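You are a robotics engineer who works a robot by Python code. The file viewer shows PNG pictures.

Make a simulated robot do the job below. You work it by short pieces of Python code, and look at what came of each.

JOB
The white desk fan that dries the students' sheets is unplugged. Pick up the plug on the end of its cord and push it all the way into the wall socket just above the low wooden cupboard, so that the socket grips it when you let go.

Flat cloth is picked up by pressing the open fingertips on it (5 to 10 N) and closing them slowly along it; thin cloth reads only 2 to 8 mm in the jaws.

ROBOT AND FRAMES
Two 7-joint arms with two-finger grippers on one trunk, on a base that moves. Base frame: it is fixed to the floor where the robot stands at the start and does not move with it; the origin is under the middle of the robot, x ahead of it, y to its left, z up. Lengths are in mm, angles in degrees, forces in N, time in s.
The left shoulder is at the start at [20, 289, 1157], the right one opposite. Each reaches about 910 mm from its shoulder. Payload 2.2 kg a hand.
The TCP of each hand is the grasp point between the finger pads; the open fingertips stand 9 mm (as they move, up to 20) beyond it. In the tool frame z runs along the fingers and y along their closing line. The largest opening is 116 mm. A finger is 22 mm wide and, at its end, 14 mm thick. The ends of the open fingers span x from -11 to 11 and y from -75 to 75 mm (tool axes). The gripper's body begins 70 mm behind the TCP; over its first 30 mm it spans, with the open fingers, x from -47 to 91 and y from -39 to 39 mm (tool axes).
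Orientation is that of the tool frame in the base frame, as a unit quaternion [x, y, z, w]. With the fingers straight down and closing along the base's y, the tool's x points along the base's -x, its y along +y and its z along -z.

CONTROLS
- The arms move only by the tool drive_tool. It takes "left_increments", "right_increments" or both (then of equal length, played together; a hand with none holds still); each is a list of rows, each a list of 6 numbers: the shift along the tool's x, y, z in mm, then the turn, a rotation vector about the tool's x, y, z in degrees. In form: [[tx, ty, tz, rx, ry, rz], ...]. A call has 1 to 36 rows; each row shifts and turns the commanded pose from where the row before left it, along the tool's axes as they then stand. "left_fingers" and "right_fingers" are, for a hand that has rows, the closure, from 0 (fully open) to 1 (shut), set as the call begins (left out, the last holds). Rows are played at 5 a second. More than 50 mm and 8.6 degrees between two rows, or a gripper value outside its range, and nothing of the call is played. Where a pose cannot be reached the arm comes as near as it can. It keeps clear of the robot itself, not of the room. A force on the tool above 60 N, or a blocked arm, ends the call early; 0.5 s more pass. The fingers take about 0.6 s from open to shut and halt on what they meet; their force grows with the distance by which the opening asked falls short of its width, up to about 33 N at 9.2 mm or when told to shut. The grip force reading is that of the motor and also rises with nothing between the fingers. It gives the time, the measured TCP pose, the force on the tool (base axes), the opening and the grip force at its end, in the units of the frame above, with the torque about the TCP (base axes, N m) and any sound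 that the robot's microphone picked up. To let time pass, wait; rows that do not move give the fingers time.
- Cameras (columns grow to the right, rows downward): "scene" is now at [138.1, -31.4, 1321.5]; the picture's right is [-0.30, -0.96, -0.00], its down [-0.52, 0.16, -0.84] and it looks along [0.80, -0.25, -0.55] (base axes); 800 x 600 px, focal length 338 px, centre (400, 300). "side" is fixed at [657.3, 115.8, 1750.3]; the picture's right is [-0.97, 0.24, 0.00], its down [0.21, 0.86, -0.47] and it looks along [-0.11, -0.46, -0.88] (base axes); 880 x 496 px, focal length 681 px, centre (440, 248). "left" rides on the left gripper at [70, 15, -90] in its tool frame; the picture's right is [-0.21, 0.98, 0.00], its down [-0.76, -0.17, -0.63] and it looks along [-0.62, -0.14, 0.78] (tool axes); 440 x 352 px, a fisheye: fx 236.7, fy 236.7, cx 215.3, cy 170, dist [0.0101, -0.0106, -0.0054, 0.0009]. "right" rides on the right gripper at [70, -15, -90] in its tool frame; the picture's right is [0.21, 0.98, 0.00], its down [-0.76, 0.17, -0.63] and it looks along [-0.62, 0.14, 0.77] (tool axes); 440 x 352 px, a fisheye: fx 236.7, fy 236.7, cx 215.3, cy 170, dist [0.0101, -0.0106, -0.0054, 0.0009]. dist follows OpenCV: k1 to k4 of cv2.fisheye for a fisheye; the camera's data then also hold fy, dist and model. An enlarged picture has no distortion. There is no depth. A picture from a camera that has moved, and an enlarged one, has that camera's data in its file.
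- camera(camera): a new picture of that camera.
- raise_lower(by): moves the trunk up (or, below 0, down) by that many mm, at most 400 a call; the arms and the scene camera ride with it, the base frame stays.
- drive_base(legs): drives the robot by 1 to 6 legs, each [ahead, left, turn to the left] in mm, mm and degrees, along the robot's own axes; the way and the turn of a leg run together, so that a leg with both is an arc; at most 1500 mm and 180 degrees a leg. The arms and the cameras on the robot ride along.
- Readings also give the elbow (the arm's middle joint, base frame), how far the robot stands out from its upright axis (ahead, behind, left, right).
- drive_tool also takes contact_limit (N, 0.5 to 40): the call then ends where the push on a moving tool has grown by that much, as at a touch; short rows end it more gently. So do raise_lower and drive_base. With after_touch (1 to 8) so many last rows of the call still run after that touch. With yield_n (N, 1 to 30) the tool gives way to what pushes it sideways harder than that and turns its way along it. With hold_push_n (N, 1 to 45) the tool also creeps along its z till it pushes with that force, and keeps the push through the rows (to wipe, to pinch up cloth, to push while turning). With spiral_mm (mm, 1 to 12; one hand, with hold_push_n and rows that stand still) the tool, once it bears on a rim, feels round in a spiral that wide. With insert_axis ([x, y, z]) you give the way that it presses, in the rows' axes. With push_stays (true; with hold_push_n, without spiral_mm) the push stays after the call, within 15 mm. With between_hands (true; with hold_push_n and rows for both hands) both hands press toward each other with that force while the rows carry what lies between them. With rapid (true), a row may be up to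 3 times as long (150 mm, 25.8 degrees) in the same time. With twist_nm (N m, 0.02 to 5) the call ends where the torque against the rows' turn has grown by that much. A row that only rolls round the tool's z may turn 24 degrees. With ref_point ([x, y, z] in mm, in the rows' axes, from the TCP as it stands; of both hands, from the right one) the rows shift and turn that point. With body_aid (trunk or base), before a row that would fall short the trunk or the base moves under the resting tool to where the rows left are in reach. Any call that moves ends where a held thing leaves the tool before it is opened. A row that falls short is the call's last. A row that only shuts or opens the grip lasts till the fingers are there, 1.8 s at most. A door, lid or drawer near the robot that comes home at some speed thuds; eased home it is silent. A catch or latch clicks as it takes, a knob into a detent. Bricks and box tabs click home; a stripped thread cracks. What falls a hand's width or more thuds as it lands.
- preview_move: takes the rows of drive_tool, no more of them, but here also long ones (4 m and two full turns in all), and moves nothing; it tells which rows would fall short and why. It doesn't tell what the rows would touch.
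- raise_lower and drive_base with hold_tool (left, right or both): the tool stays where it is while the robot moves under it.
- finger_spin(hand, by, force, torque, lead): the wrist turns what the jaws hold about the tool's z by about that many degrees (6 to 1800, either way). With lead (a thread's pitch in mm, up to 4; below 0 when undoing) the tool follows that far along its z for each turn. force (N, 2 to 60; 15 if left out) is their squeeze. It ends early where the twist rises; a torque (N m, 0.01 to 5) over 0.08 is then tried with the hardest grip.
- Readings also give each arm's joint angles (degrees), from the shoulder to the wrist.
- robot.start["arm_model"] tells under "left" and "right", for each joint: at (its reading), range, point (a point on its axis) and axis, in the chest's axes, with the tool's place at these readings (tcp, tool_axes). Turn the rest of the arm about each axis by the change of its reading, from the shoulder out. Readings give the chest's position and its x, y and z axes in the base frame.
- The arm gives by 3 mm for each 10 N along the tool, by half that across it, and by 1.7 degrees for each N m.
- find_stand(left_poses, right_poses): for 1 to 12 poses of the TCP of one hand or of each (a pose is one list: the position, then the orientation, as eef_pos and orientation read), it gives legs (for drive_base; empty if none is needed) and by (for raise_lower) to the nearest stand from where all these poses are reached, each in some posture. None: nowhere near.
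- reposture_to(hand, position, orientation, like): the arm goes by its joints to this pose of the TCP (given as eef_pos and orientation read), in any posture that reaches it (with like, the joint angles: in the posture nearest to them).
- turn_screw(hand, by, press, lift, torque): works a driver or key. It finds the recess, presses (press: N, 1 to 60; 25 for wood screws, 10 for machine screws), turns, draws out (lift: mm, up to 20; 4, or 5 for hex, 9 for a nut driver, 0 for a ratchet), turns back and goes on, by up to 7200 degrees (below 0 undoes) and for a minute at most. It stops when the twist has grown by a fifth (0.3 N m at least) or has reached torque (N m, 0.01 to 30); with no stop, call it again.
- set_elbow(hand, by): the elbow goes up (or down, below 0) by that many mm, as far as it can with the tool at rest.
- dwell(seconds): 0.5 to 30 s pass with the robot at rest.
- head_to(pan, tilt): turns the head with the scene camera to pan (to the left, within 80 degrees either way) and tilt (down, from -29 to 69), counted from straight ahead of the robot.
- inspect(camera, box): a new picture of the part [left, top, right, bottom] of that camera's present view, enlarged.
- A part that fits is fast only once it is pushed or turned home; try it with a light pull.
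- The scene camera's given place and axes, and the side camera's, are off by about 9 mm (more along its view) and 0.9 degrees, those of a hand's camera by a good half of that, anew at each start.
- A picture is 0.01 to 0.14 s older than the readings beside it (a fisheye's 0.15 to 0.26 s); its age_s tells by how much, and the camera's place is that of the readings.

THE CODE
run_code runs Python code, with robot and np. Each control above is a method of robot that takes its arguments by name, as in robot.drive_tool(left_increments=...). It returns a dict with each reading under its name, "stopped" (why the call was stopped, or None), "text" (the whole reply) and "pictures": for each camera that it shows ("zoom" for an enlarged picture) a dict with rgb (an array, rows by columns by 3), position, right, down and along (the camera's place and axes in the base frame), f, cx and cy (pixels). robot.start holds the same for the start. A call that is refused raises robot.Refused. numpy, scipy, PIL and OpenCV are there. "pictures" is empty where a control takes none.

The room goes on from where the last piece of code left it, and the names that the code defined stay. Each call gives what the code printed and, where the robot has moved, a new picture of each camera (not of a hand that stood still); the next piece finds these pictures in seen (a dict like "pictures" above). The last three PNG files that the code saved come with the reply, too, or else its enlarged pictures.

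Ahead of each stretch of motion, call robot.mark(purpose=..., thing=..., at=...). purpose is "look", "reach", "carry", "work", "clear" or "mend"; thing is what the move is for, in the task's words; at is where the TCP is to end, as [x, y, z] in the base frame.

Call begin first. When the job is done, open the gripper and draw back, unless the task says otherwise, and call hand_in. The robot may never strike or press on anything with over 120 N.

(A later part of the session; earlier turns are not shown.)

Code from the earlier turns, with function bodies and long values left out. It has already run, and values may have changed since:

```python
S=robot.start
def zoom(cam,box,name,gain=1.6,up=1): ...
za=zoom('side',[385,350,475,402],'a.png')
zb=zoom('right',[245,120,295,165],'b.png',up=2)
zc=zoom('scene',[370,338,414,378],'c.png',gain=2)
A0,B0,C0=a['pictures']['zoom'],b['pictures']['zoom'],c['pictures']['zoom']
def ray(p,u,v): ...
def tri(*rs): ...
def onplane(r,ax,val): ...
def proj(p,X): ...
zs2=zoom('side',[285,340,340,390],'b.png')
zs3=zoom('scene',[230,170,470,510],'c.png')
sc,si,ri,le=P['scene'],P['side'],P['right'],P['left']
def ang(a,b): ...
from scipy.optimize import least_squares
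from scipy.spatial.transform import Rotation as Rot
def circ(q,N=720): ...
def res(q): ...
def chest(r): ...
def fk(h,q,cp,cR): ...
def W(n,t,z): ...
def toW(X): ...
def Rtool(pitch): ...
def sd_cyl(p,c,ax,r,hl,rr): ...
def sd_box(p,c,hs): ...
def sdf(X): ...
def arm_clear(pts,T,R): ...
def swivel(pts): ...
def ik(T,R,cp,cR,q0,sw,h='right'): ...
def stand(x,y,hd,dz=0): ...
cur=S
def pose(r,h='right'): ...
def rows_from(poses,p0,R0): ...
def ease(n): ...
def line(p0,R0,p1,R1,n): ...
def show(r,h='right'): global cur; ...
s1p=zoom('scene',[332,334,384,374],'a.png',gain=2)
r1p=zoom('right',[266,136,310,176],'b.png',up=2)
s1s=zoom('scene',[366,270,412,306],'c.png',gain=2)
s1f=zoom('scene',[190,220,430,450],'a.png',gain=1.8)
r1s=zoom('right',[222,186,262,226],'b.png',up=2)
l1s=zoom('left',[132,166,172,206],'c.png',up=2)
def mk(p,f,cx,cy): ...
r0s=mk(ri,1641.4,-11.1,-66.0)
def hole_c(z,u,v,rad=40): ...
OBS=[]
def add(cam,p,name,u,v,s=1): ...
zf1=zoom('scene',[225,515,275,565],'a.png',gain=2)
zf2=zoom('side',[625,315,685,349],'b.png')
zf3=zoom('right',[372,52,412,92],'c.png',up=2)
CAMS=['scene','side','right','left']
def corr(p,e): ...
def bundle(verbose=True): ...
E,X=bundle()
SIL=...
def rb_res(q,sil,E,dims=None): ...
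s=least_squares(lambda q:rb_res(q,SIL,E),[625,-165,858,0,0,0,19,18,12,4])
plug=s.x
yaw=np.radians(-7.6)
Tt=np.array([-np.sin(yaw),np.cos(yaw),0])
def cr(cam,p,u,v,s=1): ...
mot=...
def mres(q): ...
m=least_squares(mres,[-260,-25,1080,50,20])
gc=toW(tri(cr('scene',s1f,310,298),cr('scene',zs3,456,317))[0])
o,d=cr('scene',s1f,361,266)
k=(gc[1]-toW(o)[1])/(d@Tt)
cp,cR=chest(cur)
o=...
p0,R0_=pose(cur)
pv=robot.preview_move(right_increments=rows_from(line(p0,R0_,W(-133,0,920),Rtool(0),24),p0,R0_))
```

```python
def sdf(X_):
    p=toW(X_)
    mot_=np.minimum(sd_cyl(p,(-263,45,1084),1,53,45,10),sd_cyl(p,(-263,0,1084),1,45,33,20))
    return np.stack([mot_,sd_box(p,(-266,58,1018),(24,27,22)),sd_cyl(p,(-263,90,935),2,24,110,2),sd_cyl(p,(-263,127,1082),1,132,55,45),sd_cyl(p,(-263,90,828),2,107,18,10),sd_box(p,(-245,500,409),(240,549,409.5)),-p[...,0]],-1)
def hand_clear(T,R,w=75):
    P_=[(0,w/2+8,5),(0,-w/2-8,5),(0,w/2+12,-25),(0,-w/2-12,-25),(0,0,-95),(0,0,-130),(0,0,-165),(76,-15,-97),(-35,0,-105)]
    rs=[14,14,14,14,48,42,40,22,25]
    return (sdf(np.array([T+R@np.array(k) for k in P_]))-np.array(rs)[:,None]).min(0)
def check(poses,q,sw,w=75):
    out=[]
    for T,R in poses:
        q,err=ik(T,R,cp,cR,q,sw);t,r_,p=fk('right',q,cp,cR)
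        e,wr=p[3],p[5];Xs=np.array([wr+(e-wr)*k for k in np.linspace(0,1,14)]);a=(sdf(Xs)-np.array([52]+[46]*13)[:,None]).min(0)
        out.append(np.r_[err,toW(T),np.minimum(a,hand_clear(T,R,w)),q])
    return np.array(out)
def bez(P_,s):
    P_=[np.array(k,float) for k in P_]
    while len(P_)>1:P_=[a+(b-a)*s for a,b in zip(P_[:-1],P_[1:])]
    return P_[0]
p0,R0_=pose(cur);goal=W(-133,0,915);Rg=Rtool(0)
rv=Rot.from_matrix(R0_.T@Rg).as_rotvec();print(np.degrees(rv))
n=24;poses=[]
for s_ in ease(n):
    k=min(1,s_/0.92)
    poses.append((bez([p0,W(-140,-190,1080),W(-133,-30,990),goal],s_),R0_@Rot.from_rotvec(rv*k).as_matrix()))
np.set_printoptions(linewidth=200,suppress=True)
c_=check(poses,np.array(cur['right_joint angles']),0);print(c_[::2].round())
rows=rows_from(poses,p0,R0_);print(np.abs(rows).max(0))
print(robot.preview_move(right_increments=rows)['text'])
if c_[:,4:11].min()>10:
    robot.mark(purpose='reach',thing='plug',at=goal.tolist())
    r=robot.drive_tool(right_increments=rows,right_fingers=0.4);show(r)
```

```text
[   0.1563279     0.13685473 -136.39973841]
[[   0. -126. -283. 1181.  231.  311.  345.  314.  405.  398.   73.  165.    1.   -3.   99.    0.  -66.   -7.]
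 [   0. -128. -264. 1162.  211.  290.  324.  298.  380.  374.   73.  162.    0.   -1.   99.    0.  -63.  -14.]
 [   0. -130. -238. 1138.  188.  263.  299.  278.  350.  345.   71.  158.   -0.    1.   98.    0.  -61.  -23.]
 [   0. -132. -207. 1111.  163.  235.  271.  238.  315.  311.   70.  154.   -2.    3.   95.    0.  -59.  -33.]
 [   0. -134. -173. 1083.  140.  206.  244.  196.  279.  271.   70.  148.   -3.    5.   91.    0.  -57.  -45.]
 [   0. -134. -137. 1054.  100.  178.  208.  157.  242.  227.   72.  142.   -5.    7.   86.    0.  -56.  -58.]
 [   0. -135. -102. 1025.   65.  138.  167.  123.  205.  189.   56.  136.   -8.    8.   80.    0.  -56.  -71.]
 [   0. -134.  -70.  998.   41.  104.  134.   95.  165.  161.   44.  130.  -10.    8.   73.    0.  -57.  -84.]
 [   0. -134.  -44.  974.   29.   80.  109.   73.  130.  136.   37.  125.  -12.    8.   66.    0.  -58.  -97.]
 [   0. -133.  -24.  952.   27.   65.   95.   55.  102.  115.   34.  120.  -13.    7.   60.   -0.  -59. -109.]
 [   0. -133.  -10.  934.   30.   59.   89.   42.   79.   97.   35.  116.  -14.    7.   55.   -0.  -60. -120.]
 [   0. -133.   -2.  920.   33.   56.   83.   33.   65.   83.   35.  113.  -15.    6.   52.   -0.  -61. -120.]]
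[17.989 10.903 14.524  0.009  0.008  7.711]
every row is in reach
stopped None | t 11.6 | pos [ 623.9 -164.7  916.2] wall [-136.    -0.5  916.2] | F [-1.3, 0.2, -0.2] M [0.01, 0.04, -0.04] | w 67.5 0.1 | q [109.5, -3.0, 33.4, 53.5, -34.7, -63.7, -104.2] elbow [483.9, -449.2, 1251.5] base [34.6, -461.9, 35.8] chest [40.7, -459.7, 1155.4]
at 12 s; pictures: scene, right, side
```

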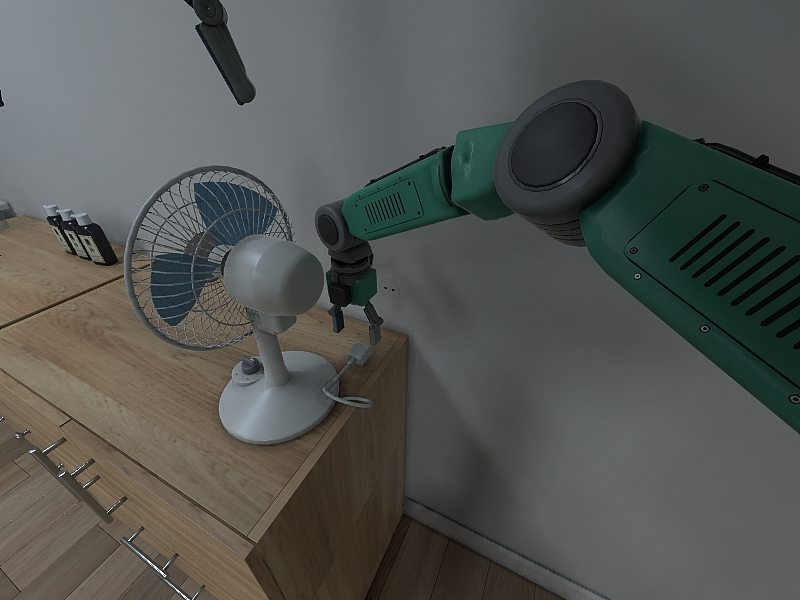

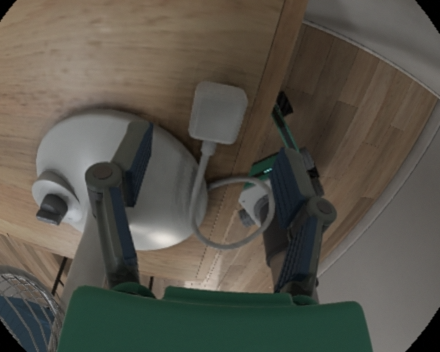

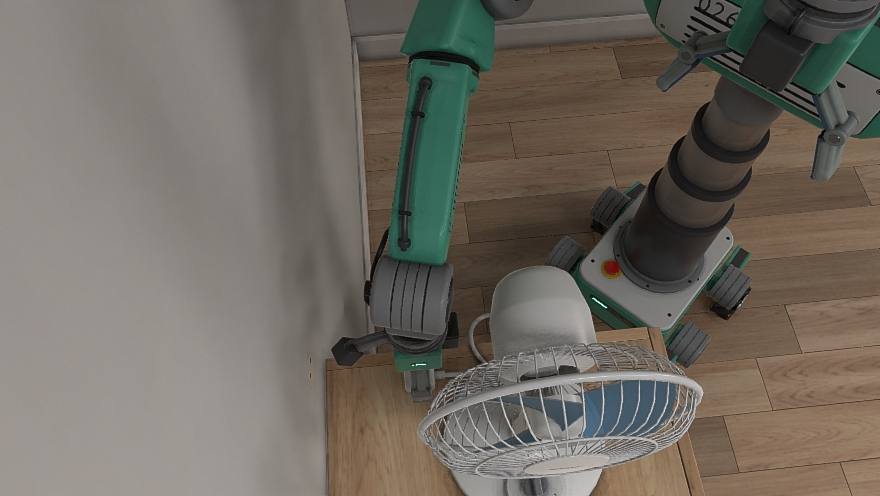

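```python
P2=dict(seen);st2=cur
r2p=zoom('right',[170,70,270,170],'a.png',up=2)
s2p=zoom('scene',[310,290,410,380],'b.png',gain=2)
r2f=zoom('right',[70,60,350,300],'c.png',up=2)
print(cur['right_orientation'],np.degrees(Rot.from_matrix(Rtool(0).T@pose(cur)[1]).as_rotvec()))
```

```text
a.png (440, 440, 3) 961.4 198.5 439.8
b.png (600, 800, 3) 2254.8 666.7 66.7
c.png (440, 440, 3) 287.6 230.9 200.4
[0.998, -0.069, 0.002, 0.001] [-0.09911282  0.23618325  0.31007475]
at 12 s; pictures: a.png, b.png, c.png
```

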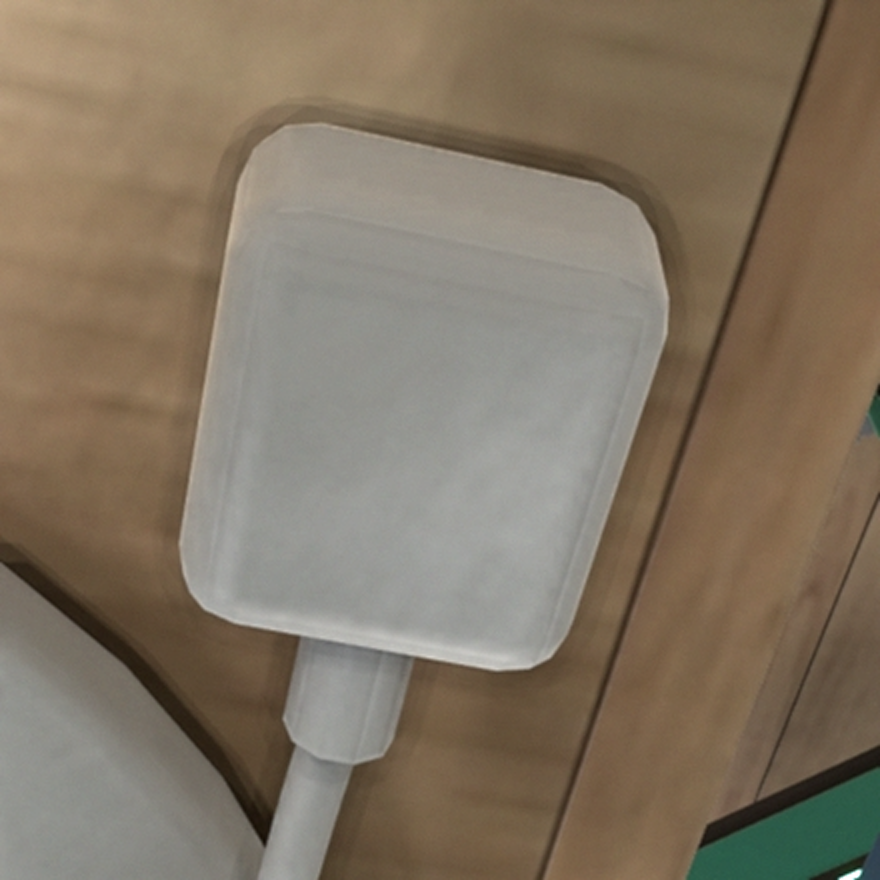

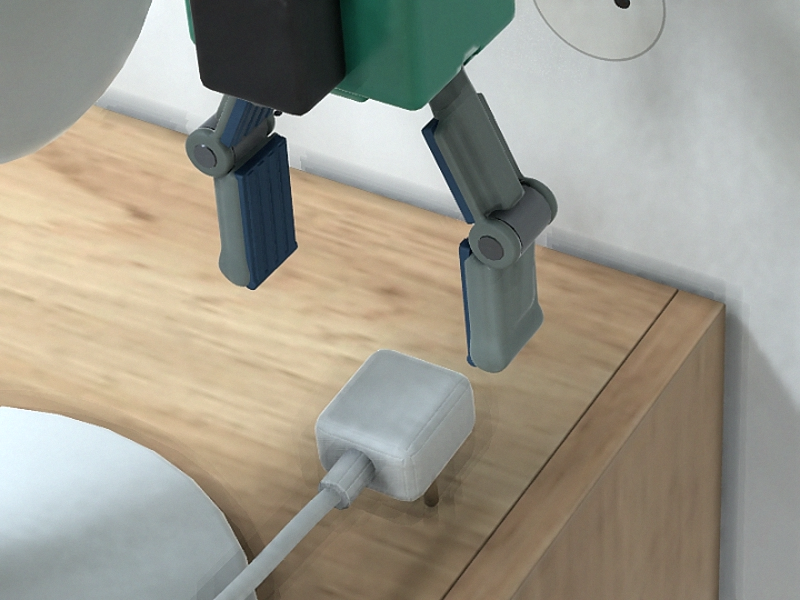

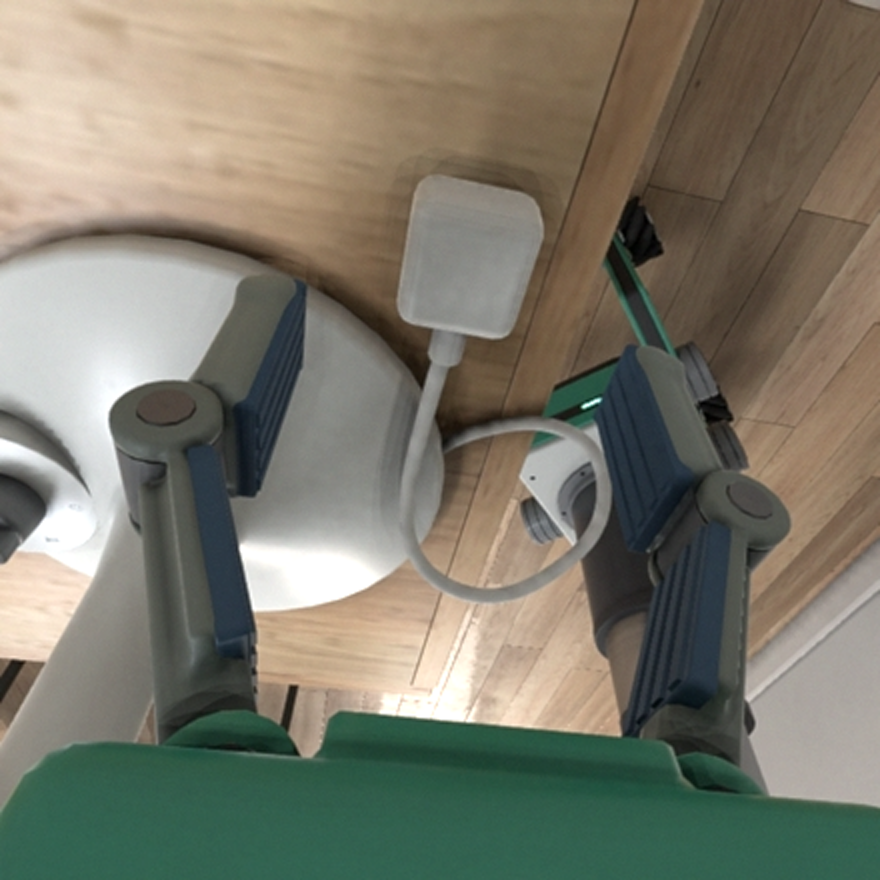

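```python
OBS=[o for o in OBS if not(o[2]=='seam' and o[1] is C0)]
add('scene',s2p,'seam',678,289);add('scene',s2p,'rel',333,496);add('scene',s2p,'pin1',431,502);add('right',r2p,'rel',332,736,2);add('right',r2f,'fseam',414,686,2)
T2,R2=pose(st2)
# tool-frame features: (cam,pic,pose,kind,sx,sy,u,v)
TOBS=[('scene',s2p,'pad',-1,-1,254,290),('scene',s2p,'pad',1,-1,297,248),('scene',s2p,'pad',-1,1,468,363),('scene',s2p,'pin',-1,-1,204,156),('scene',s2p,'pin',-1,1,490,247),
('right',r2f,'pin',1,-1,166/2,407/2),('right',r2f,'pin',1,1,750/2,498/2),('right',r2f,'pad',1,-1,305/2,284/2),('right',r2f,'pad',1,1,628/2,347/2)]
SIL2=SIL+[('right',r2p,2,[(310,124),(450,150),(590,181),(640,205),(668,305),(625,470),(572,630),(535,666),(450,663),(240,626),(200,605),(180,545),(205,380),(235,200),(255,150)]),
('scene',s2p,1,[(384,349),(430,362),(466,376),(474,400),(474,425),(440,472),(412,501),(385,495),(319,458),(316,428),(345,388)])]
def bundle2():
    names=sorted({o[2] for o in OBS})
    X0=np.array([X[n] if n in X else tri(*[ray(o[1],o[3],o[4]) for o in OBS if o[2]==n])[0] for n in names])
    def f(x):
        E=dict(zip(CAMS,x[:24].reshape(4,6)));g=x[24:29];pl=x[29:39];X=dict(zip(names,x[39:].reshape(-1,3)));r=[]
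        for cam,p,n,u,v in OBS:
            pc=corr(p,E[cam]);d=np.linalg.norm(X[n]-pc['position'])
            r+=list((proj(pc,X[n])-[u,v])/p['f']*d/(0.3+0.001*d))
        for cam,p,k,sx,sy,u,v in TOBS:
            L=np.array([sx*g[0],sy*33.75,g[1]]) if k=='pad' else np.array([sx*g[2],sy*g[3],g[4]])
            Y=T2+R2@L;pc=corr(p,E[cam]);d=np.linalg.norm(Y-pc['position'])
            r+=list((proj(pc,Y)-[u,v])/p['f']*d/(0.3+0.001*d))
        r+=list(rb_res(pl,SIL2,E)/0.8)
        for c in CAMS:
            s=(7,0.7) if c in('scene','side') else (3.5,0.4)
            r+=list(E[c][:3]/s[0])+list(E[c][3:]/s[1])
        r+=[(X['H1'][2]-X['H2'][2])/0.3,(X['seam'][2]-X['fseam'][2])/0.5]
        return np.array(r)
    s=least_squares(f,np.r_[np.array([E[c] for c in CAMS]).ravel(),10,17,13,43,-20,plug,X0.ravel()],loss='soft_l1',max_nfev=25)
    E_=dict(zip(CAMS,s.x[:24].reshape(4,6)));X_=dict(zip(names,s.x[39:].reshape(-1,3)))
    sd=np.sqrt(np.diag(np.linalg.inv(s.jac.T@s.jac)))
    for c in CAMS:print(c,E_[c].round(2))
    for n,k in zip(names,sd[39:].reshape(-1,3)):print(n,X_[n].round(1),toW(X_[n]).round(1),k.round(1))
    print('fingers',s.x[24:29].round(1),sd[24:29].round(1));print('plug',s.x[29:39].round(2),toW(s.x[29:32]).round(1),sd[29:39].round(1))
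    print([(o[0][:2],o[2],round(float(np.hypot(*s.fun[2*i:2*i+2])),1)) for i,o in enumerate(OBS+TOBS)])
    print('yaw',ang(X_['fseam'],X_['seam']),'holes',np.linalg.norm(X_['H1']-X_['H2']),ang(X_['H1'],X_['H2'])-90)
    return E_,X_,s.x[24:29],s.x[29:39]
E,X,fing,plug=bundle2()
```

```text
scene [ 1.55 -2.01  9.49 -0.24  0.02 -0.26]
side [-2.32  2.08 10.86  0.04 -0.55 -0.51]
right [-0.06 -0.57 -4.61  0.22  0.08  0.01]
left [-5.17  0.4   0.65  0.2  -0.08 -0.82]
H1 [ 756.6 -192.2  932.9] [ -0.8 -10.3 932.9] [0.9 0.8 3.3]
H2 [ 758.9 -173.4  932.9] [ -1.    8.7 932.9] [0.9 0.8 3.3]
fseam [ 296.2 -157.   824.7] [-461.7  -36.3  824.7] [1.2 1.1 3.4]
pin1 [ 627.  -175.8  823.3] [-131.4  -11.1  823.3] [1.1 1.1 3.8]
rel [ 592.6 -161.8  855.9] [-167.4   -1.7  855.9] [0.6 0.4 3.3]
seam [ 749.8 -213.6  824.6] [ -4.7 -32.3 824.6] [1.  0.8 3.4]
fingers [ 12.7  11.8  12.5  46.4 -29.8] [0.9 3.4 0.9 0.7 3.2]
plug [ 626.65 -166.45  855.18    0.29    0.96    0.01   19.79   17.81   12.31    6.05] [-133.    -1.9  855.2] [0.4 0.3 3.3 1.7 1.9 0.9 0.3 0.3 0.5 0.8]
[('ri', 'H1', 0.3), ('ri', 'H2', 0.4), ('si', 'H1', 0.3), ('si', 'H2', 0.4), ('sc', 'H1', 0.5), ('sc', 'H2', 0.4), ('ri', 'H1', 0.7), ('ri', 'H2', 0.6), ('le', 'H1', 0.1), ('le', 'H2', 0.1), ('si', 'seam', 0.5), ('ri', 'seam', 1.2), ('sc', 'seam', 0.4), ('le', 'seam', 0.4), ('si', 'rel', 0.2), ('ri', 'rel', 0.2), ('sc', 'rel', 0.3), ('sc', 'rel', 0.7), ('ri', 'rel', 1.1), ('sc', 'pin1', 0.5), ('ri', 'pin1', 0.5), ('sc', 'fseam', 1.0), ('si', 'fseam', 0.4), ('ri', 'fseam', 0.7), ('ri', 'fseam', 1.4), ('le', 'fseam', 0.2), ('sc', 'fseam', 2.5), ('sc', 'seam', 0.3), ('sc', 'rel', 0.5), ('sc', 'pin1', 1.6), ('ri', 'rel', 0.8), ('ri', 'fseam', 3.2), ('sc', 'pad', 0.3), ('sc', 'pad', 2.9), ('sc', 'pad', 3.8), ('sc', 'pin', 2.0), ('sc', 'pin',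 2.7), ('ri', 'pin', 0.3), ('ri', 'pin', 0.5), ('ri', 'pad', 3.8), ('ri', 'pad', 2.5)]
yaw -7.106806619970423 holes 19.021117707066875 -7.144378970152644
at 12 s; pictures: none, as the robot has not moved
```

```python
def tool_pt(cam,p,st,u,v,xv,s=1):
    T_,R_=pose(st);o,d=cr(cam,p,u,v,s);o=R_.T@(o-T_);d=R_.T@d;return (o+d*(xv-o[0])/d[0]).round(1)
print('open pins',tool_pt('right',ri,S,61,181,12.5),tool_pt('right',ri,S,354.5,226.5,12.5))
print('open pad tips',tool_pt('right',ri,S,96,124,11),tool_pt('right',ri,S,329,168,11))
print('now pins',tool_pt('right',r2f,st2,166,407,12.5,2),tool_pt('right',r2f,st2,750,498,12.5,2))
print('now pad tips',tool_pt('right',r2f,st2,305,284,11,2),tool_pt('right',r2f,st2,628,347,11,2))
print('finger ends',tool_pt('right',r2f,st2,270,277,10,2),tool_pt('right',r2f,st2,660,349,10,2))
print('link pad edges L',tool_pt('right',r2f,st2,218,447,11,2),tool_pt('right',r2f,st2,253,632,11,2))
print('link pad edges R',tool_pt('right',r2f,st2,708,524,11,2),tool_pt('right',r2f,st2,690,680,11,2))
z2s=mk(sc,882.3,-121.7,782.6)
print('scene open pins',tool_pt('scene',z2s,S,203,472,12.5),tool_pt('scene',z2s,S,447,449,12.5))
print('scene open tips',tool_pt('scene',z2s,S,162,585,11),tool_pt('scene',z2s,S,420,555,11))
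print('scene open base',tool_pt('scene',z2s,S,290,368,9),tool_pt('scene',z2s,S,400,362,9))
```

```text
open pins [ 12.5 -60.9 -40.1] [ 12.5  55.4 -41.5]
open pad tips [ 11.  -64.8   2.9] [11.  60.1  1.3]
now pins [ 12.5 -46.5 -29.7] [ 12.5  46.6 -29.5]
now pad tips [ 11.  -35.8  15.1] [11.  36.2 14.6]
finger ends [ 10.  -43.4  17. ] [10.  45.5 18.2]
link pad edges L [ 11.  -37.8 -34.5] [ 11.  -25.9 -60.9]
link pad edges R [ 11.   37.5 -35.4] [ 11.   25.7 -61.1]
scene open pins [ 12.5  61.1 -40.2] [ 12.5 -57.1 -41.2]
scene open tips [11.  69.   5.2] [ 11.  -64.3   5.6]
scene open base [  9.   29.1 -75.3] [  9.  -22.1 -75.4]
at 12 s; pictures: none, as the robot has not moved
```

```python
yaw=np.radians(-7.3);N=np.array([np.cos(yaw),np.sin(yaw),0]);Tt=np.array([-np.sin(yaw),np.cos(yaw),0]);O=(X['H1']+X['H2'])/2*[1,1,0]
p0,R0_=pose(cur);goal=np.array([plug[0],plug[1],866.7])
rows=rows_from(line(p0,R0_,goal,Rtool(0),6),p0,R0_)
robot.mark(purpose='reach',thing='plug',at=goal.tolist())
r=robot.drive_tool(right_increments=rows);show(r);print(goal)
s3p=zoom('scene',[325,315,395,380],'a.png',gain=2)
r3p=zoom('right',[110,80,320,270],'b.png',up=2)
```

```text
stopped None | t 13.1 | pos [ 627.8 -166.   867.9] wall [-131.     0.2  867.9] | F [0.1, -0.9, -0.8] M [0.01, 0.0, -0.02] | w 67.5 0.1 | q [104.4, -3.2, 32.3, 51.3, -35.3, -60.4, -105.6] elbow [489.6, -445.3, 1222.1] base [34.6, -461.9, 35.8] chest [40.9, -459.6, 1155.4]
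[ 626.65211872 -166.45127217  866.7       ]
a.png (600, 800, 3) 3122.0 769.2 -138.5
b.png (440, 440, 3) 433.6 220.5 208.0
at 13 s; pictures: scene, right, side, a.png, b.png
```

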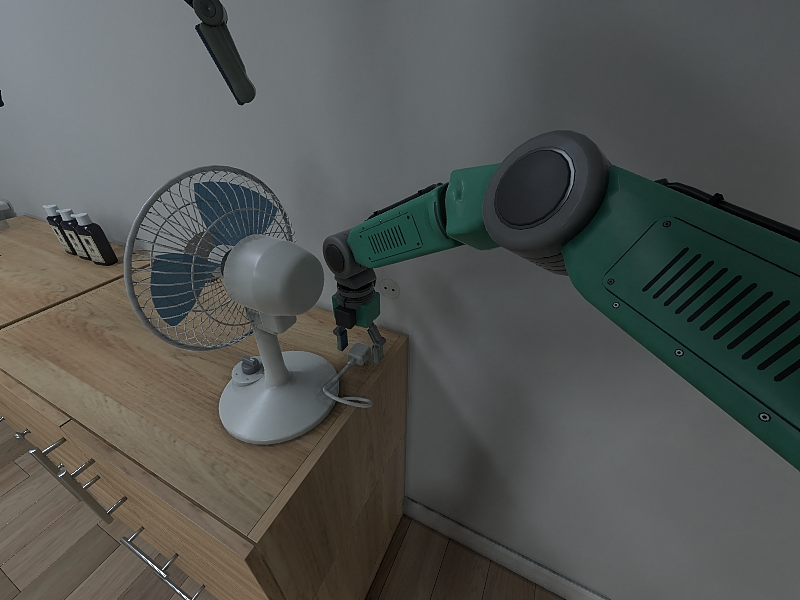

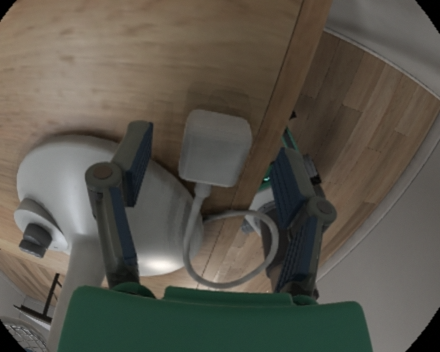

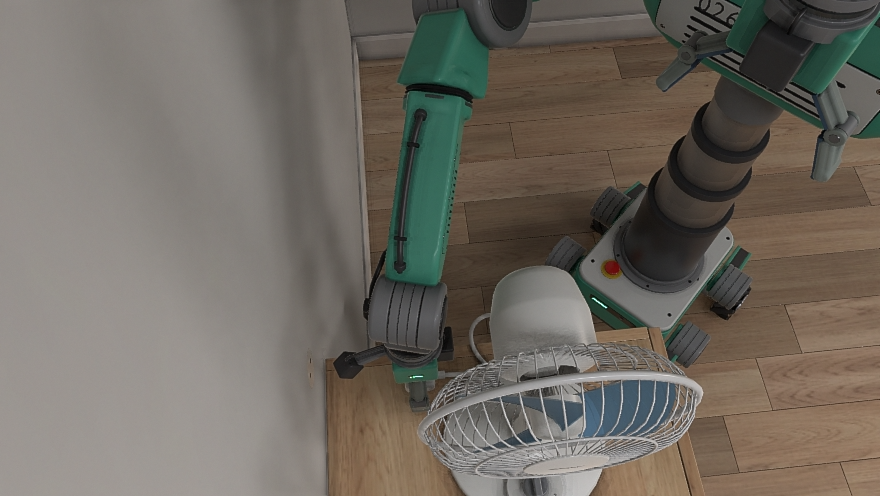

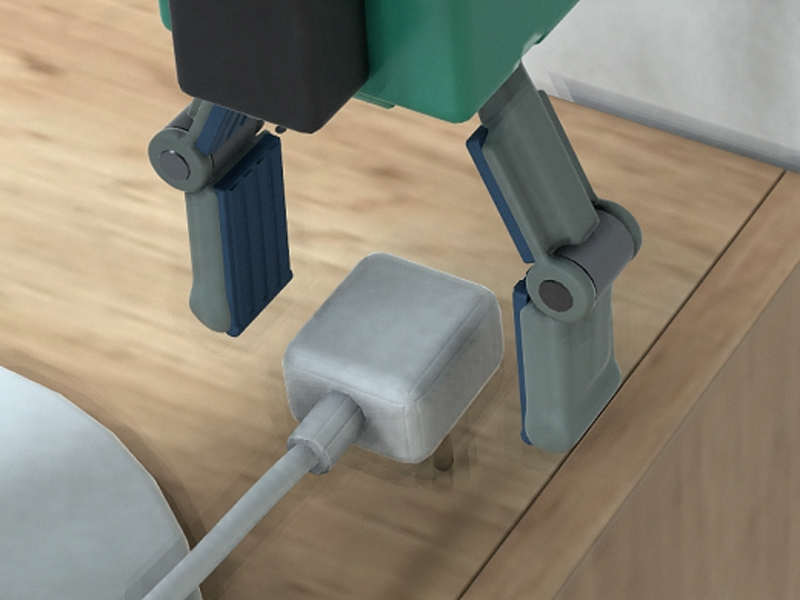

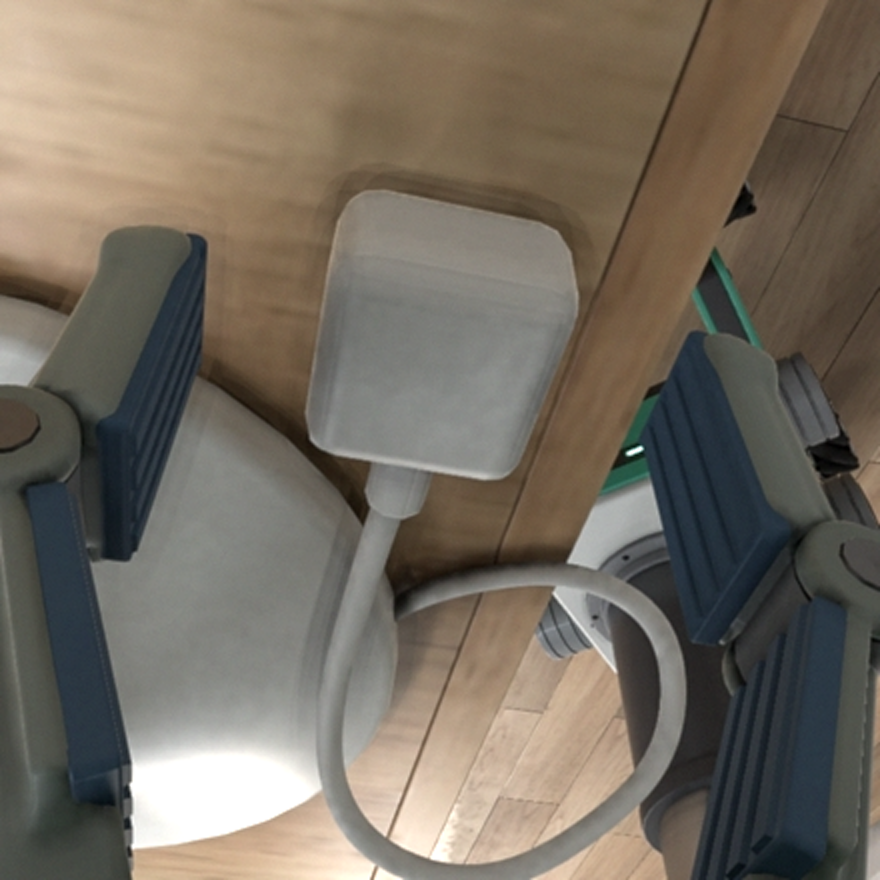

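```python
robot.mark(purpose='reach',thing='plug',at=cur['right_eef_pos'])
r=robot.drive_tool(right_increments=[[0,0,0,0,0,0]],right_fingers=1.0);show(r);st4=r
s4p=zoom('scene',[332,325,388,375],'a.png',gain=2)
r4p=zoom('right',[140,85,290,235],'b.png',up=2)
```

```text
stopped None | t 14.5 | pos [ 627.4 -166.3  867.8] wall [-131.4   -0.2  867.8] | F [0.0, -0.1, 0.8] M [0.01, 0.01, 0.02] | w 34.7 32.3 | q [104.3, -3.2, 32.4, 51.2, -35.3, -60.6, -106.1] elbow [489.6, -445.3, 1222.1] base [34.6, -461.9, 35.8] chest [40.9, -459.6, 1155.4]
a.png (600, 800, 3) 4058.6 880.0 -300.0
b.png (440, 440, 3) 641.5 220.7 251.0
at 15 s; pictures: scene, right, side, a.png, b.png
```

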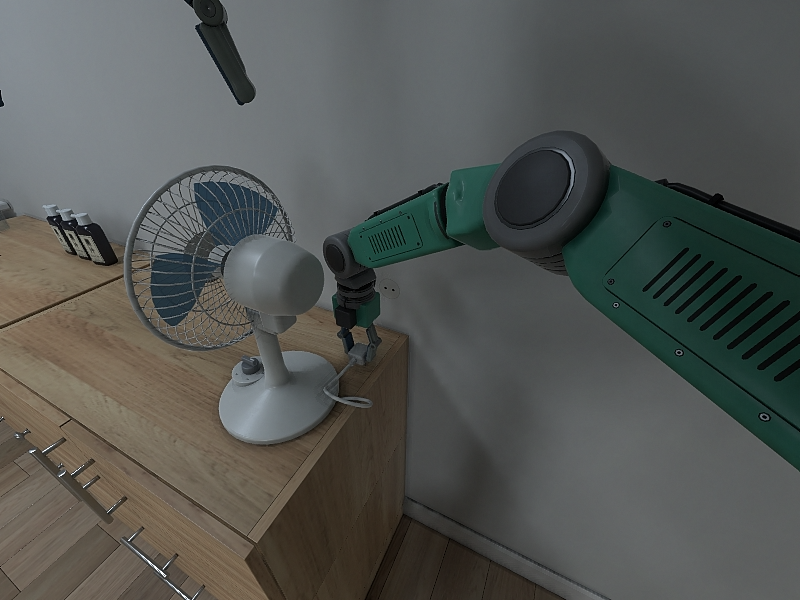

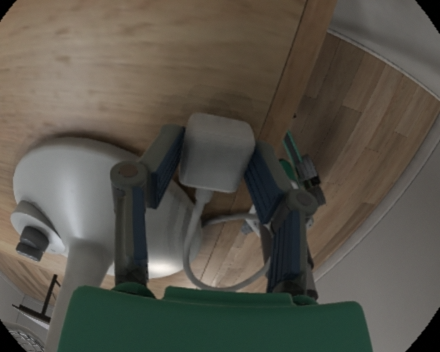

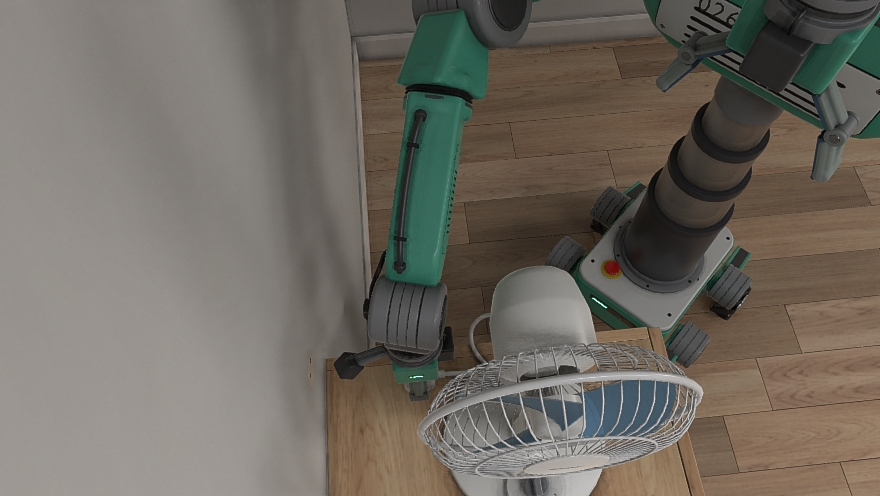

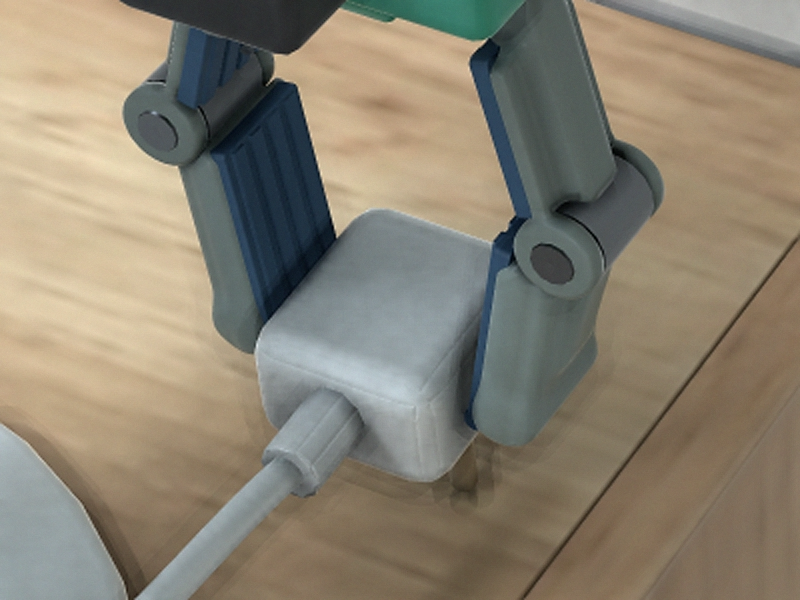

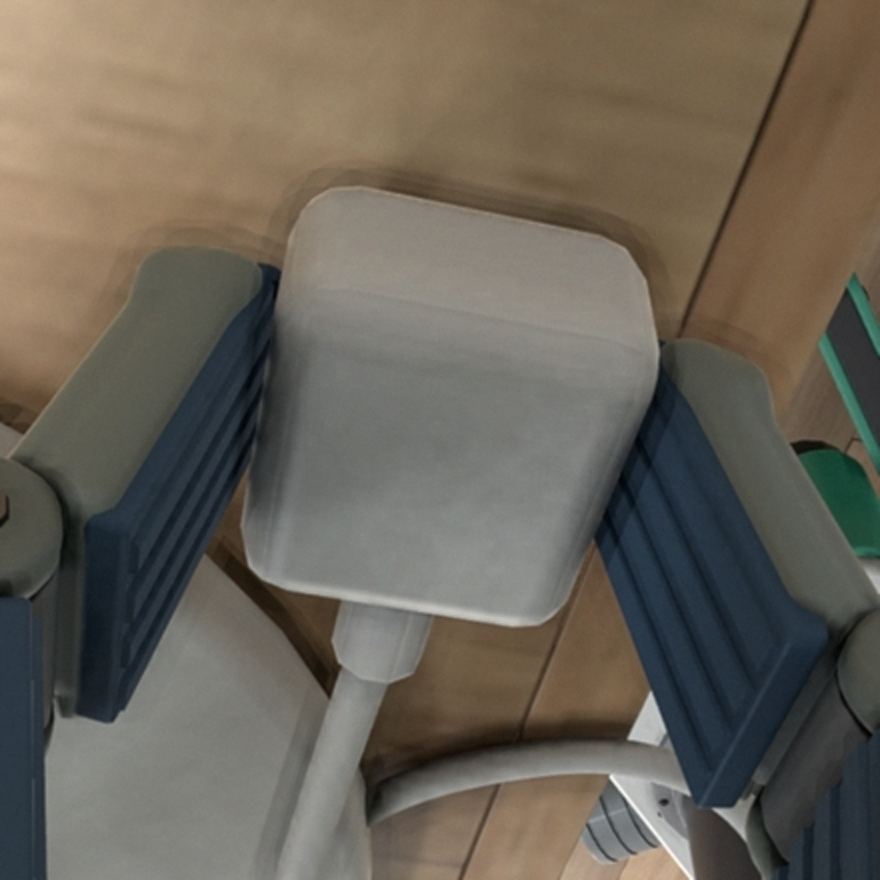

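```python
SIL4=[('right',r4p,2,[(345,186),(470,208),(590,232),(630,252),(655,320),(575,580),(545,622),(500,624),(300,594),(255,574),(241,525),(290,235),(310,198)]),
('scene',s4p,1,[(378,209),(440,224),(480,238),(460,458),(432,482),(395,473),(264,410),(255,350),(345,230)])]
dims=np.array([20,18,12.5,6.2])
s=least_squares(lambda q:np.r_[rb_res(q,SIL4,E,dims)/0.4,q[3:6]/5],np.r_[plug[:3],0.1,0.1,0.1]);T4,R4=pose(st4)
print(s.x.round(2),s.fun.std(),'in tool',(R4.T@(s.x[:3]-T4)).round(1),np.degrees(Rot.from_matrix(R4.T@Rtool(0)@Rot.from_rotvec(np.radians(s.x[3:6])).as_matrix()).as_rotvec()).round(1))
print('pad tips',tool_pt('right',r4p,st4,280,268,11,2),tool_pt('right',r4p,st4,662,342,11,2),tool_pt('scene',s4p,st4,469,428,-11))
print('pins',tool_pt('scene',s4p,st4,157,131,-12.5),tool_pt('scene',s4p,st4,551,264,-12.5))
cp,cR=chest(cur)
p0,R0_=pose(cur);print(toW(X['H1']),toW(X['H2']))
def swing(n,goal):
    out=[]
    for s_ in ease(n):
        k=np.clip((s_-0.06)/0.80,0,1);k=0.5*k+0.5*(3*k*k-2*k**3)
        out.append((bez([p0,p0+[0,0,50]+10*N-30*Tt,W(-35,-135,885),W(-55,-95,905),goal],s_),Rtool(90*k)))
    return out
goal=W(-60,0,932);poses=swing(26,goal)
for sw in(15,30,45):
    c_=check(poses,np.array(cur['right_joint angles']),sw,36);print(sw,c_[:,4:11].min(0).round())
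    if sw==30:print(c_.round())
rows=rows_from(poses,p0,R0_);print(np.abs(rows).max(0));print(robot.preview_move(right_increments=rows)['text'])
```

```text
[ 627.59 -168.18  854.47   -0.65    2.6     0.09] 1.31205522760749 in tool [ 0.5  1.9 13.3] [-0.7  2.9  0.5]
pad tips [ 11.  -15.7  18.9] [11.  23.4 18.7] [-11.   20.4  14.7]
pins [-12.5 -34.6 -28.5] [-12.5  38.4 -28.6]
[  0.02583159  -9.51052247 932.90607884] [ -0.02583159   9.51052247 932.91602117]
15 [-3. 19. 14. 31. 28. 34. 30.]
30 [-3. 19. 14. 31. 28. 34. 30.]
[[   0. -130.   -3.  872.   29.   61.   86.   31.   36.   34.   32.  105.   -3.   32.   51.  -35.  -61. -106.]
 [   0. -129.   -7.  876.   31.   63.   90.   36.   41.   39.   31.  105.   -3.   32.   52.  -35.  -60. -106.]
 [   0. -126.  -12.  880.   31.   66.   94.   40.   47.   43.   30.  107.   -2.   32.   55.  -36.  -60. -105.]
 [   0. -123.  -17.  884.   28.   68.   98.   44.   55.   47.   30.  108.   -1.   32.   58.  -39.  -58. -102.]
 [   0. -118.  -24.  888.   25.   71.  100.   49.   63.   50.   31.  110.   -0.   32.   61.  -44.  -56.  -99.]
 [   0. -113.  -32.  891.   20.   74.  101.   55.   72.   53.   32.  111.    0.   32.   65.  -49.  -54.  -94.]
 [   0. -107.  -40.  893.   14.   71.  101.   62.   82.   56.   35.  113.    1.   32.   69.  -56.  -53.  -89.]
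 [   0. -100.  -49.  895.    7.   68.  100.   69.   92.   58.   38.  114.    2.   32.   73.  -64.  -52.  -82.]
 [   0.  -94.  -57.  897.    1.   65.   99.   78.  102.   60.   43.  115.    2.   32.   77.  -73.  -52.  -74.]
 [   0.  -87.  -65.  898.   -3.   62.   98.   85.  112.   61.   49.  115.    2.   32.   81.  -82.  -54.  -66.]
 [   0.  -80.  -72.  898.   -3.   60.   98.   92.  117.   62.   57.  115.    2.   32.   83.  -91.  -56.  -58.]
 [   0.  -74.  -78.  899.    0.   60.   98.   98.  113.   63.   57.  114.    1.   32.   86.  -99.  -60.  -51.]
 [   0.  -69.  -82.  900.    6.   62.   99.  102.  107.   65.   51.  113.    1.   32.   87. -106.  -65.  -45.]
 [   0.  -65.  -84.  901.   15.   63.  100.  104.  101.   66.   47.  111.   -0.   31.   87. -112.  -70.  -41.]
 [   0.  -61.  -84.  902.   25.   63.   99.  104.   94.   68.   43.  109.   -1.   31.   87. -117.  -76.  -38.]
 [   0.  -59.  -82.  904.   36.   63.   97.  103.   88.   70.   40.  107.   -3.   31.   85. -121.  -81.  -36.]
 [   0.  -57.  -78.  906.   47.   63.   93.  102.   81.   61.   38.  105.   -4.   30.   83. -124.  -85.  -35.]
 [   0.  -56.  -73.  909.   52.   63.   87.   99.   66.   53.   37.  103.   -5.   30.   81. -127.  -89.  -35.]
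 [   0.  -56.  -65.  912.   54.   63.   79.   95.   52.   46.   37.  101.   -6.   29.   78. -129.  -92.  -35.]
 [   0.  -56.  -57.  915.   53.   61.   71.   90.   40.   42.   37.   99.   -7.   29.   75. -131.  -94.  -36.]
 [   0.  -57.  -47.  918.   52.   58.   61.   84.   30.   40.   38.   97.   -9.   29.   72. -132.  -95.  -37.]
 [   0.  -57.  -37.  921.   45.   49.   51.   74.   28.   42.   38.   97.  -10.   29.   69. -132.  -95.  -38.]
 [   0.  -58.  -27.  924.   38.   40.   41.   63.   28.   46.   39.   96.  -11.   29.   67. -132.  -94.  -40.]
 [   0.  -59.  -17.  927.   31.   32.   31.   53.   30.   49.   40.   96.  -12.   29.   64. -131.  -93.  -41.]
 [   0.  -60.   -8.  930.   26.   25.   22.   44.   32.   51.   41.   95.  -12.   29.   62. -131.  -92.  -43.]
 [   0.  -60.    0.  932.   21.   19.   14.   36.   34.   54.   41.   95.  -13.   29.   60. -131.  -92.  -44.]]
45 [-3. 19. 14. 31. 28. 34. 30.]
[ 6.82  10.146  4.283  0.092  6.741  0.419]
every row is in reach
at 15 s; pictures: scene, side
```

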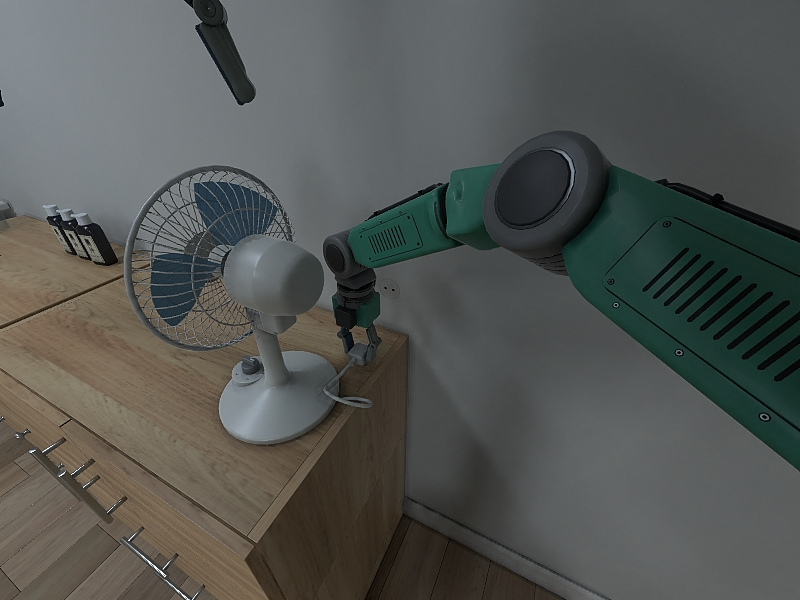

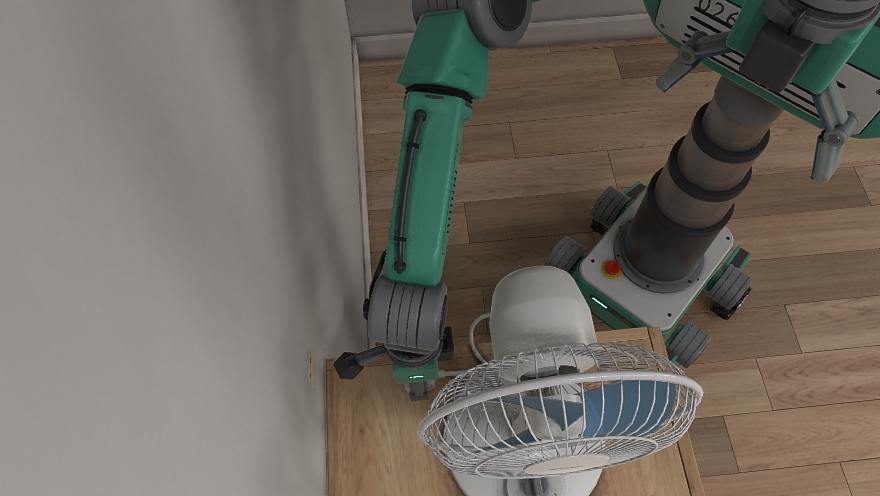

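```python
def swing(n,goal):
    out=[]
    for s_ in ease(n):
        k=np.clip((s_-0.10)/0.74,0,1);k=0.6*k+0.4*(3*k*k-2*k**3)
        out.append((bez([p0,p0+[0,0,45]+5*N-55*Tt,W(-45,-190,860),W(-50,-120,900),goal],s_),Rtool(90*k)))
    return out
goal=W(-60,1.5,932);poses=swing(26,goal)
c_=check(poses,np.array(cur['right_joint angles']),30,36);print(c_[:,:11].round())
print('pin tips',[toW(T+R@np.array([0,0,45])).round().tolist() for T,R in poses[::2]])
print('cord span',[round(float(np.linalg.norm(T+R@np.array([-36,0,13])-W(-230,-14,830)))) for T,R in poses[::2]])
rows=rows_from(poses,p0,R0_);print(np.abs(rows).max(0));pv=robot.preview_move(right_increments=rows)['text'];print(pv)
```

```text
[[   0. -131.   -5.  871.   29.   62.   87.   33.   36.   34.   33.]
 [   0. -130.  -11.  875.   31.   65.   92.   40.   42.   38.   32.]
 [   0. -127.  -19.  878.   35.   70.   99.   48.   48.   41.   29.]
 [   0. -125.  -28.  881.   39.   76.  107.   57.   56.   44.   28.]
 [   0. -121.  -39.  884.   35.   81.  113.   64.   66.   46.   29.]
 [   0. -116.  -50.  885.   31.   86.  116.   73.   76.   48.   31.]
 [   0. -111.  -62.  887.   26.   86.  118.   83.   87.   49.   34.]
 [   0. -105.  -74.  887.   23.   86.  120.   94.   99.   50.   38.]
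 [   0.  -98.  -85.  887.   22.   86.  122.  105.  111.   51.   43.]
 [   0.  -91.  -95.  887.   23.   87.  124.  115.  121.   53.   50.]
 [   0.  -85. -104.  887.   27.   89.  127.  124.  127.   57.   57.]
 [   0.  -79. -111.  888.   32.   92.  130.  131.  125.   60.   61.]
 [   0.  -73. -115.  888.   39.   94.  132.  135.  122.   64.   55.]
 [   0.  -68. -117.  889.   47.   96.  132.  137.  117.   66.   50.]
 [   0.  -64. -116.  891.   55.   95.  130.  136.  111.   67.   45.]
 [   0.  -60. -112.  894.   63.   94.  126.  134.  104.   68.   42.]
 [   0.  -58. -105.  897.   71.   92.  120.  130.   89.   66.   39.]
 [   0.  -56.  -97.  901.   74.   89.  111.  125.   72.   56.   37.]
 [   0.  -56.  -86.  905.   73.   85.  100.  118.   57.   47.   37.]
 [   0.  -55.  -74.  909.   69.   80.   88.  110.   42.   39.   36.]
 [   0.  -56.  -61.  914.   62.   71.   75.   98.   32.   36.   37.]
 [   0.  -56.  -47.  918.   52.   58.   61.   84.   29.   39.   37.]
 [   0.  -57.  -33.  922.   42.   46.   48.   70.   28.   44.   38.]
 [   0.  -58.  -21.  926.   34.   35.   35.   57.   29.   47.   39.]
 [   0.  -59.   -9.  929.   26.   26.   23.   45.   31.   51.   40.]
 [   0.  -60.    1.  932.   20.   18.   13.   35.   34.   54.   41.]]
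pin tips [[-131.0, -5.0, 826.0], [-127.0, -19.0, 833.0], [-118.0, -39.0, 839.0], [-102.0, -62.0, 842.0], [-81.0, -85.0, 846.0], [-59.0, -104.0, 851.0], [-39.0, -115.0, 859.0], [-24.0, -116.0, 871.0], [-15.0, -105.0, 885.0], [-11.0, -86.0, 900.0], [-11.0, -61.0, 914.0], [-12.0, -33.0, 922.0], [-14.0, -9.0, 929.0]]
cord span [70, 76, 87, 106, 129, 155, 177, 192, 200, 201, 199, 195, 194]
[ 6.249 13.637  3.637  0.092  7.002  0.419]
every row is in reach
at 15 s; pictures: scene, side
```

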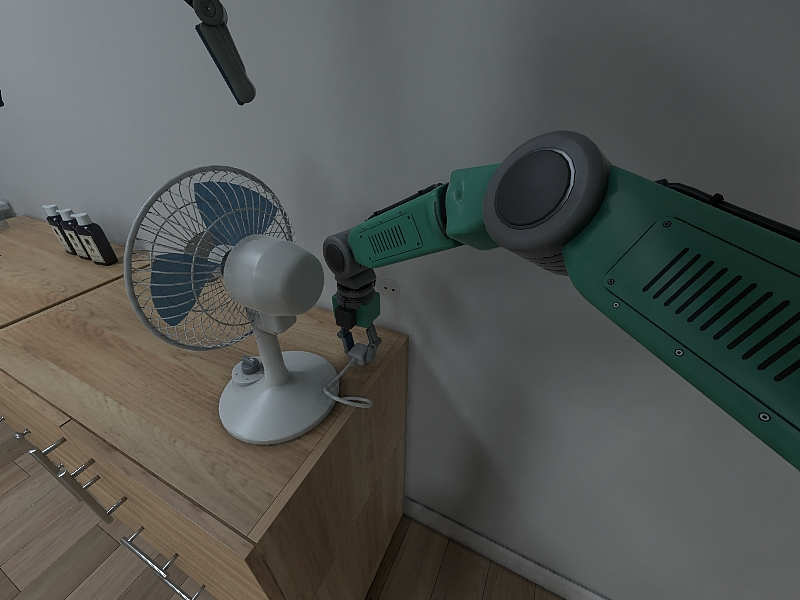

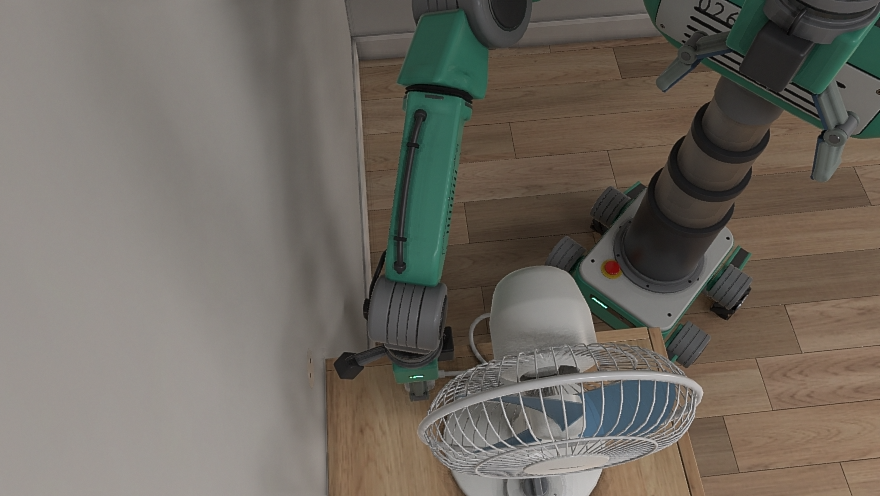

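```python
cpts=[(445,365,856),(425,425,856),(408,490,856),(412,550,855),(445,585,852),(485,596,849),(545,578,845),(590,535,840),(603,485,836),(580,437,832),(535,423,829),(490,430,828),(445,448,828)]
cc=np.array([onplane(cr('right',r2f,u,v,2),2,z) for u,v,z in cpts]);L=np.linalg.norm(np.diff(cc,axis=0),axis=1).sum();print('cord length',L,'anchor',toW(cc[-1]))
def swing(n,goal):
    out=[]
    for s_ in ease(n):
        k=np.clip((s_-0.13)/0.72,0,1);k=0.6*k+0.4*(3*k*k-2*k**3)
        out.append((bez([p0,p0+[0,0,45],W(-115,-150,885),W(-45,-185,860),W(-60,-105,905),goal],s_),Rtool(90*k)))
    return out
goal=W(-64,1.5,932);poses=swing(26,goal)
c_=check(poses,np.array(cur['right_joint angles']),30,36);print(c_[:,4:11].min(0).round())
tips=np.array([toW(T+R@np.array([0,0,45])) for T,R in poses]);print(tips[::2].round().tolist())
span=max(np.linalg.norm(T+R@np.array([-36,0,13])-cc[-1]) for T,R in poses);print('span',span)
rows=rows_from(poses,p0,R0_);print(np.abs(rows).max(0));pv=robot.preview_move(right_increments=rows)['text'];print(pv)
if c_[:,4].min()>18 and tips[:,0].max()<-13 and span<L-25 and pv=='every row is in reach':
    robot.mark(purpose='carry',thing='plug',at=goal.tolist())
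    r=robot.drive_tool(right_increments=rows);show(r);st5=r
```

```text
cord length 344.2962861694363 anchor [-232.38526374  -13.02583993  828.        ]
[15. 18. 13. 29. 28. 35. 31.]
[[-131.0, -1.0, 827.0], [-130.0, -8.0, 836.0], [-126.0, -24.0, 842.0], [-114.0, -49.0, 845.0], [-96.0, -77.0, 847.0], [-75.0, -104.0, 849.0], [-53.0, -121.0, 855.0], [-35.0, -126.0, 865.0], [-23.0, -117.0, 879.0], [-17.0, -96.0, 896.0], [-16.0, -67.0, 911.0], [-17.0, -37.0, 921.0], [-19.0, -10.0, 929.0]]
span 200.59742672552792
[ 5.239 15.236  4.538  0.092  7.192  0.419]
every row is in reach
at 15 s; pictures: scene, side
```

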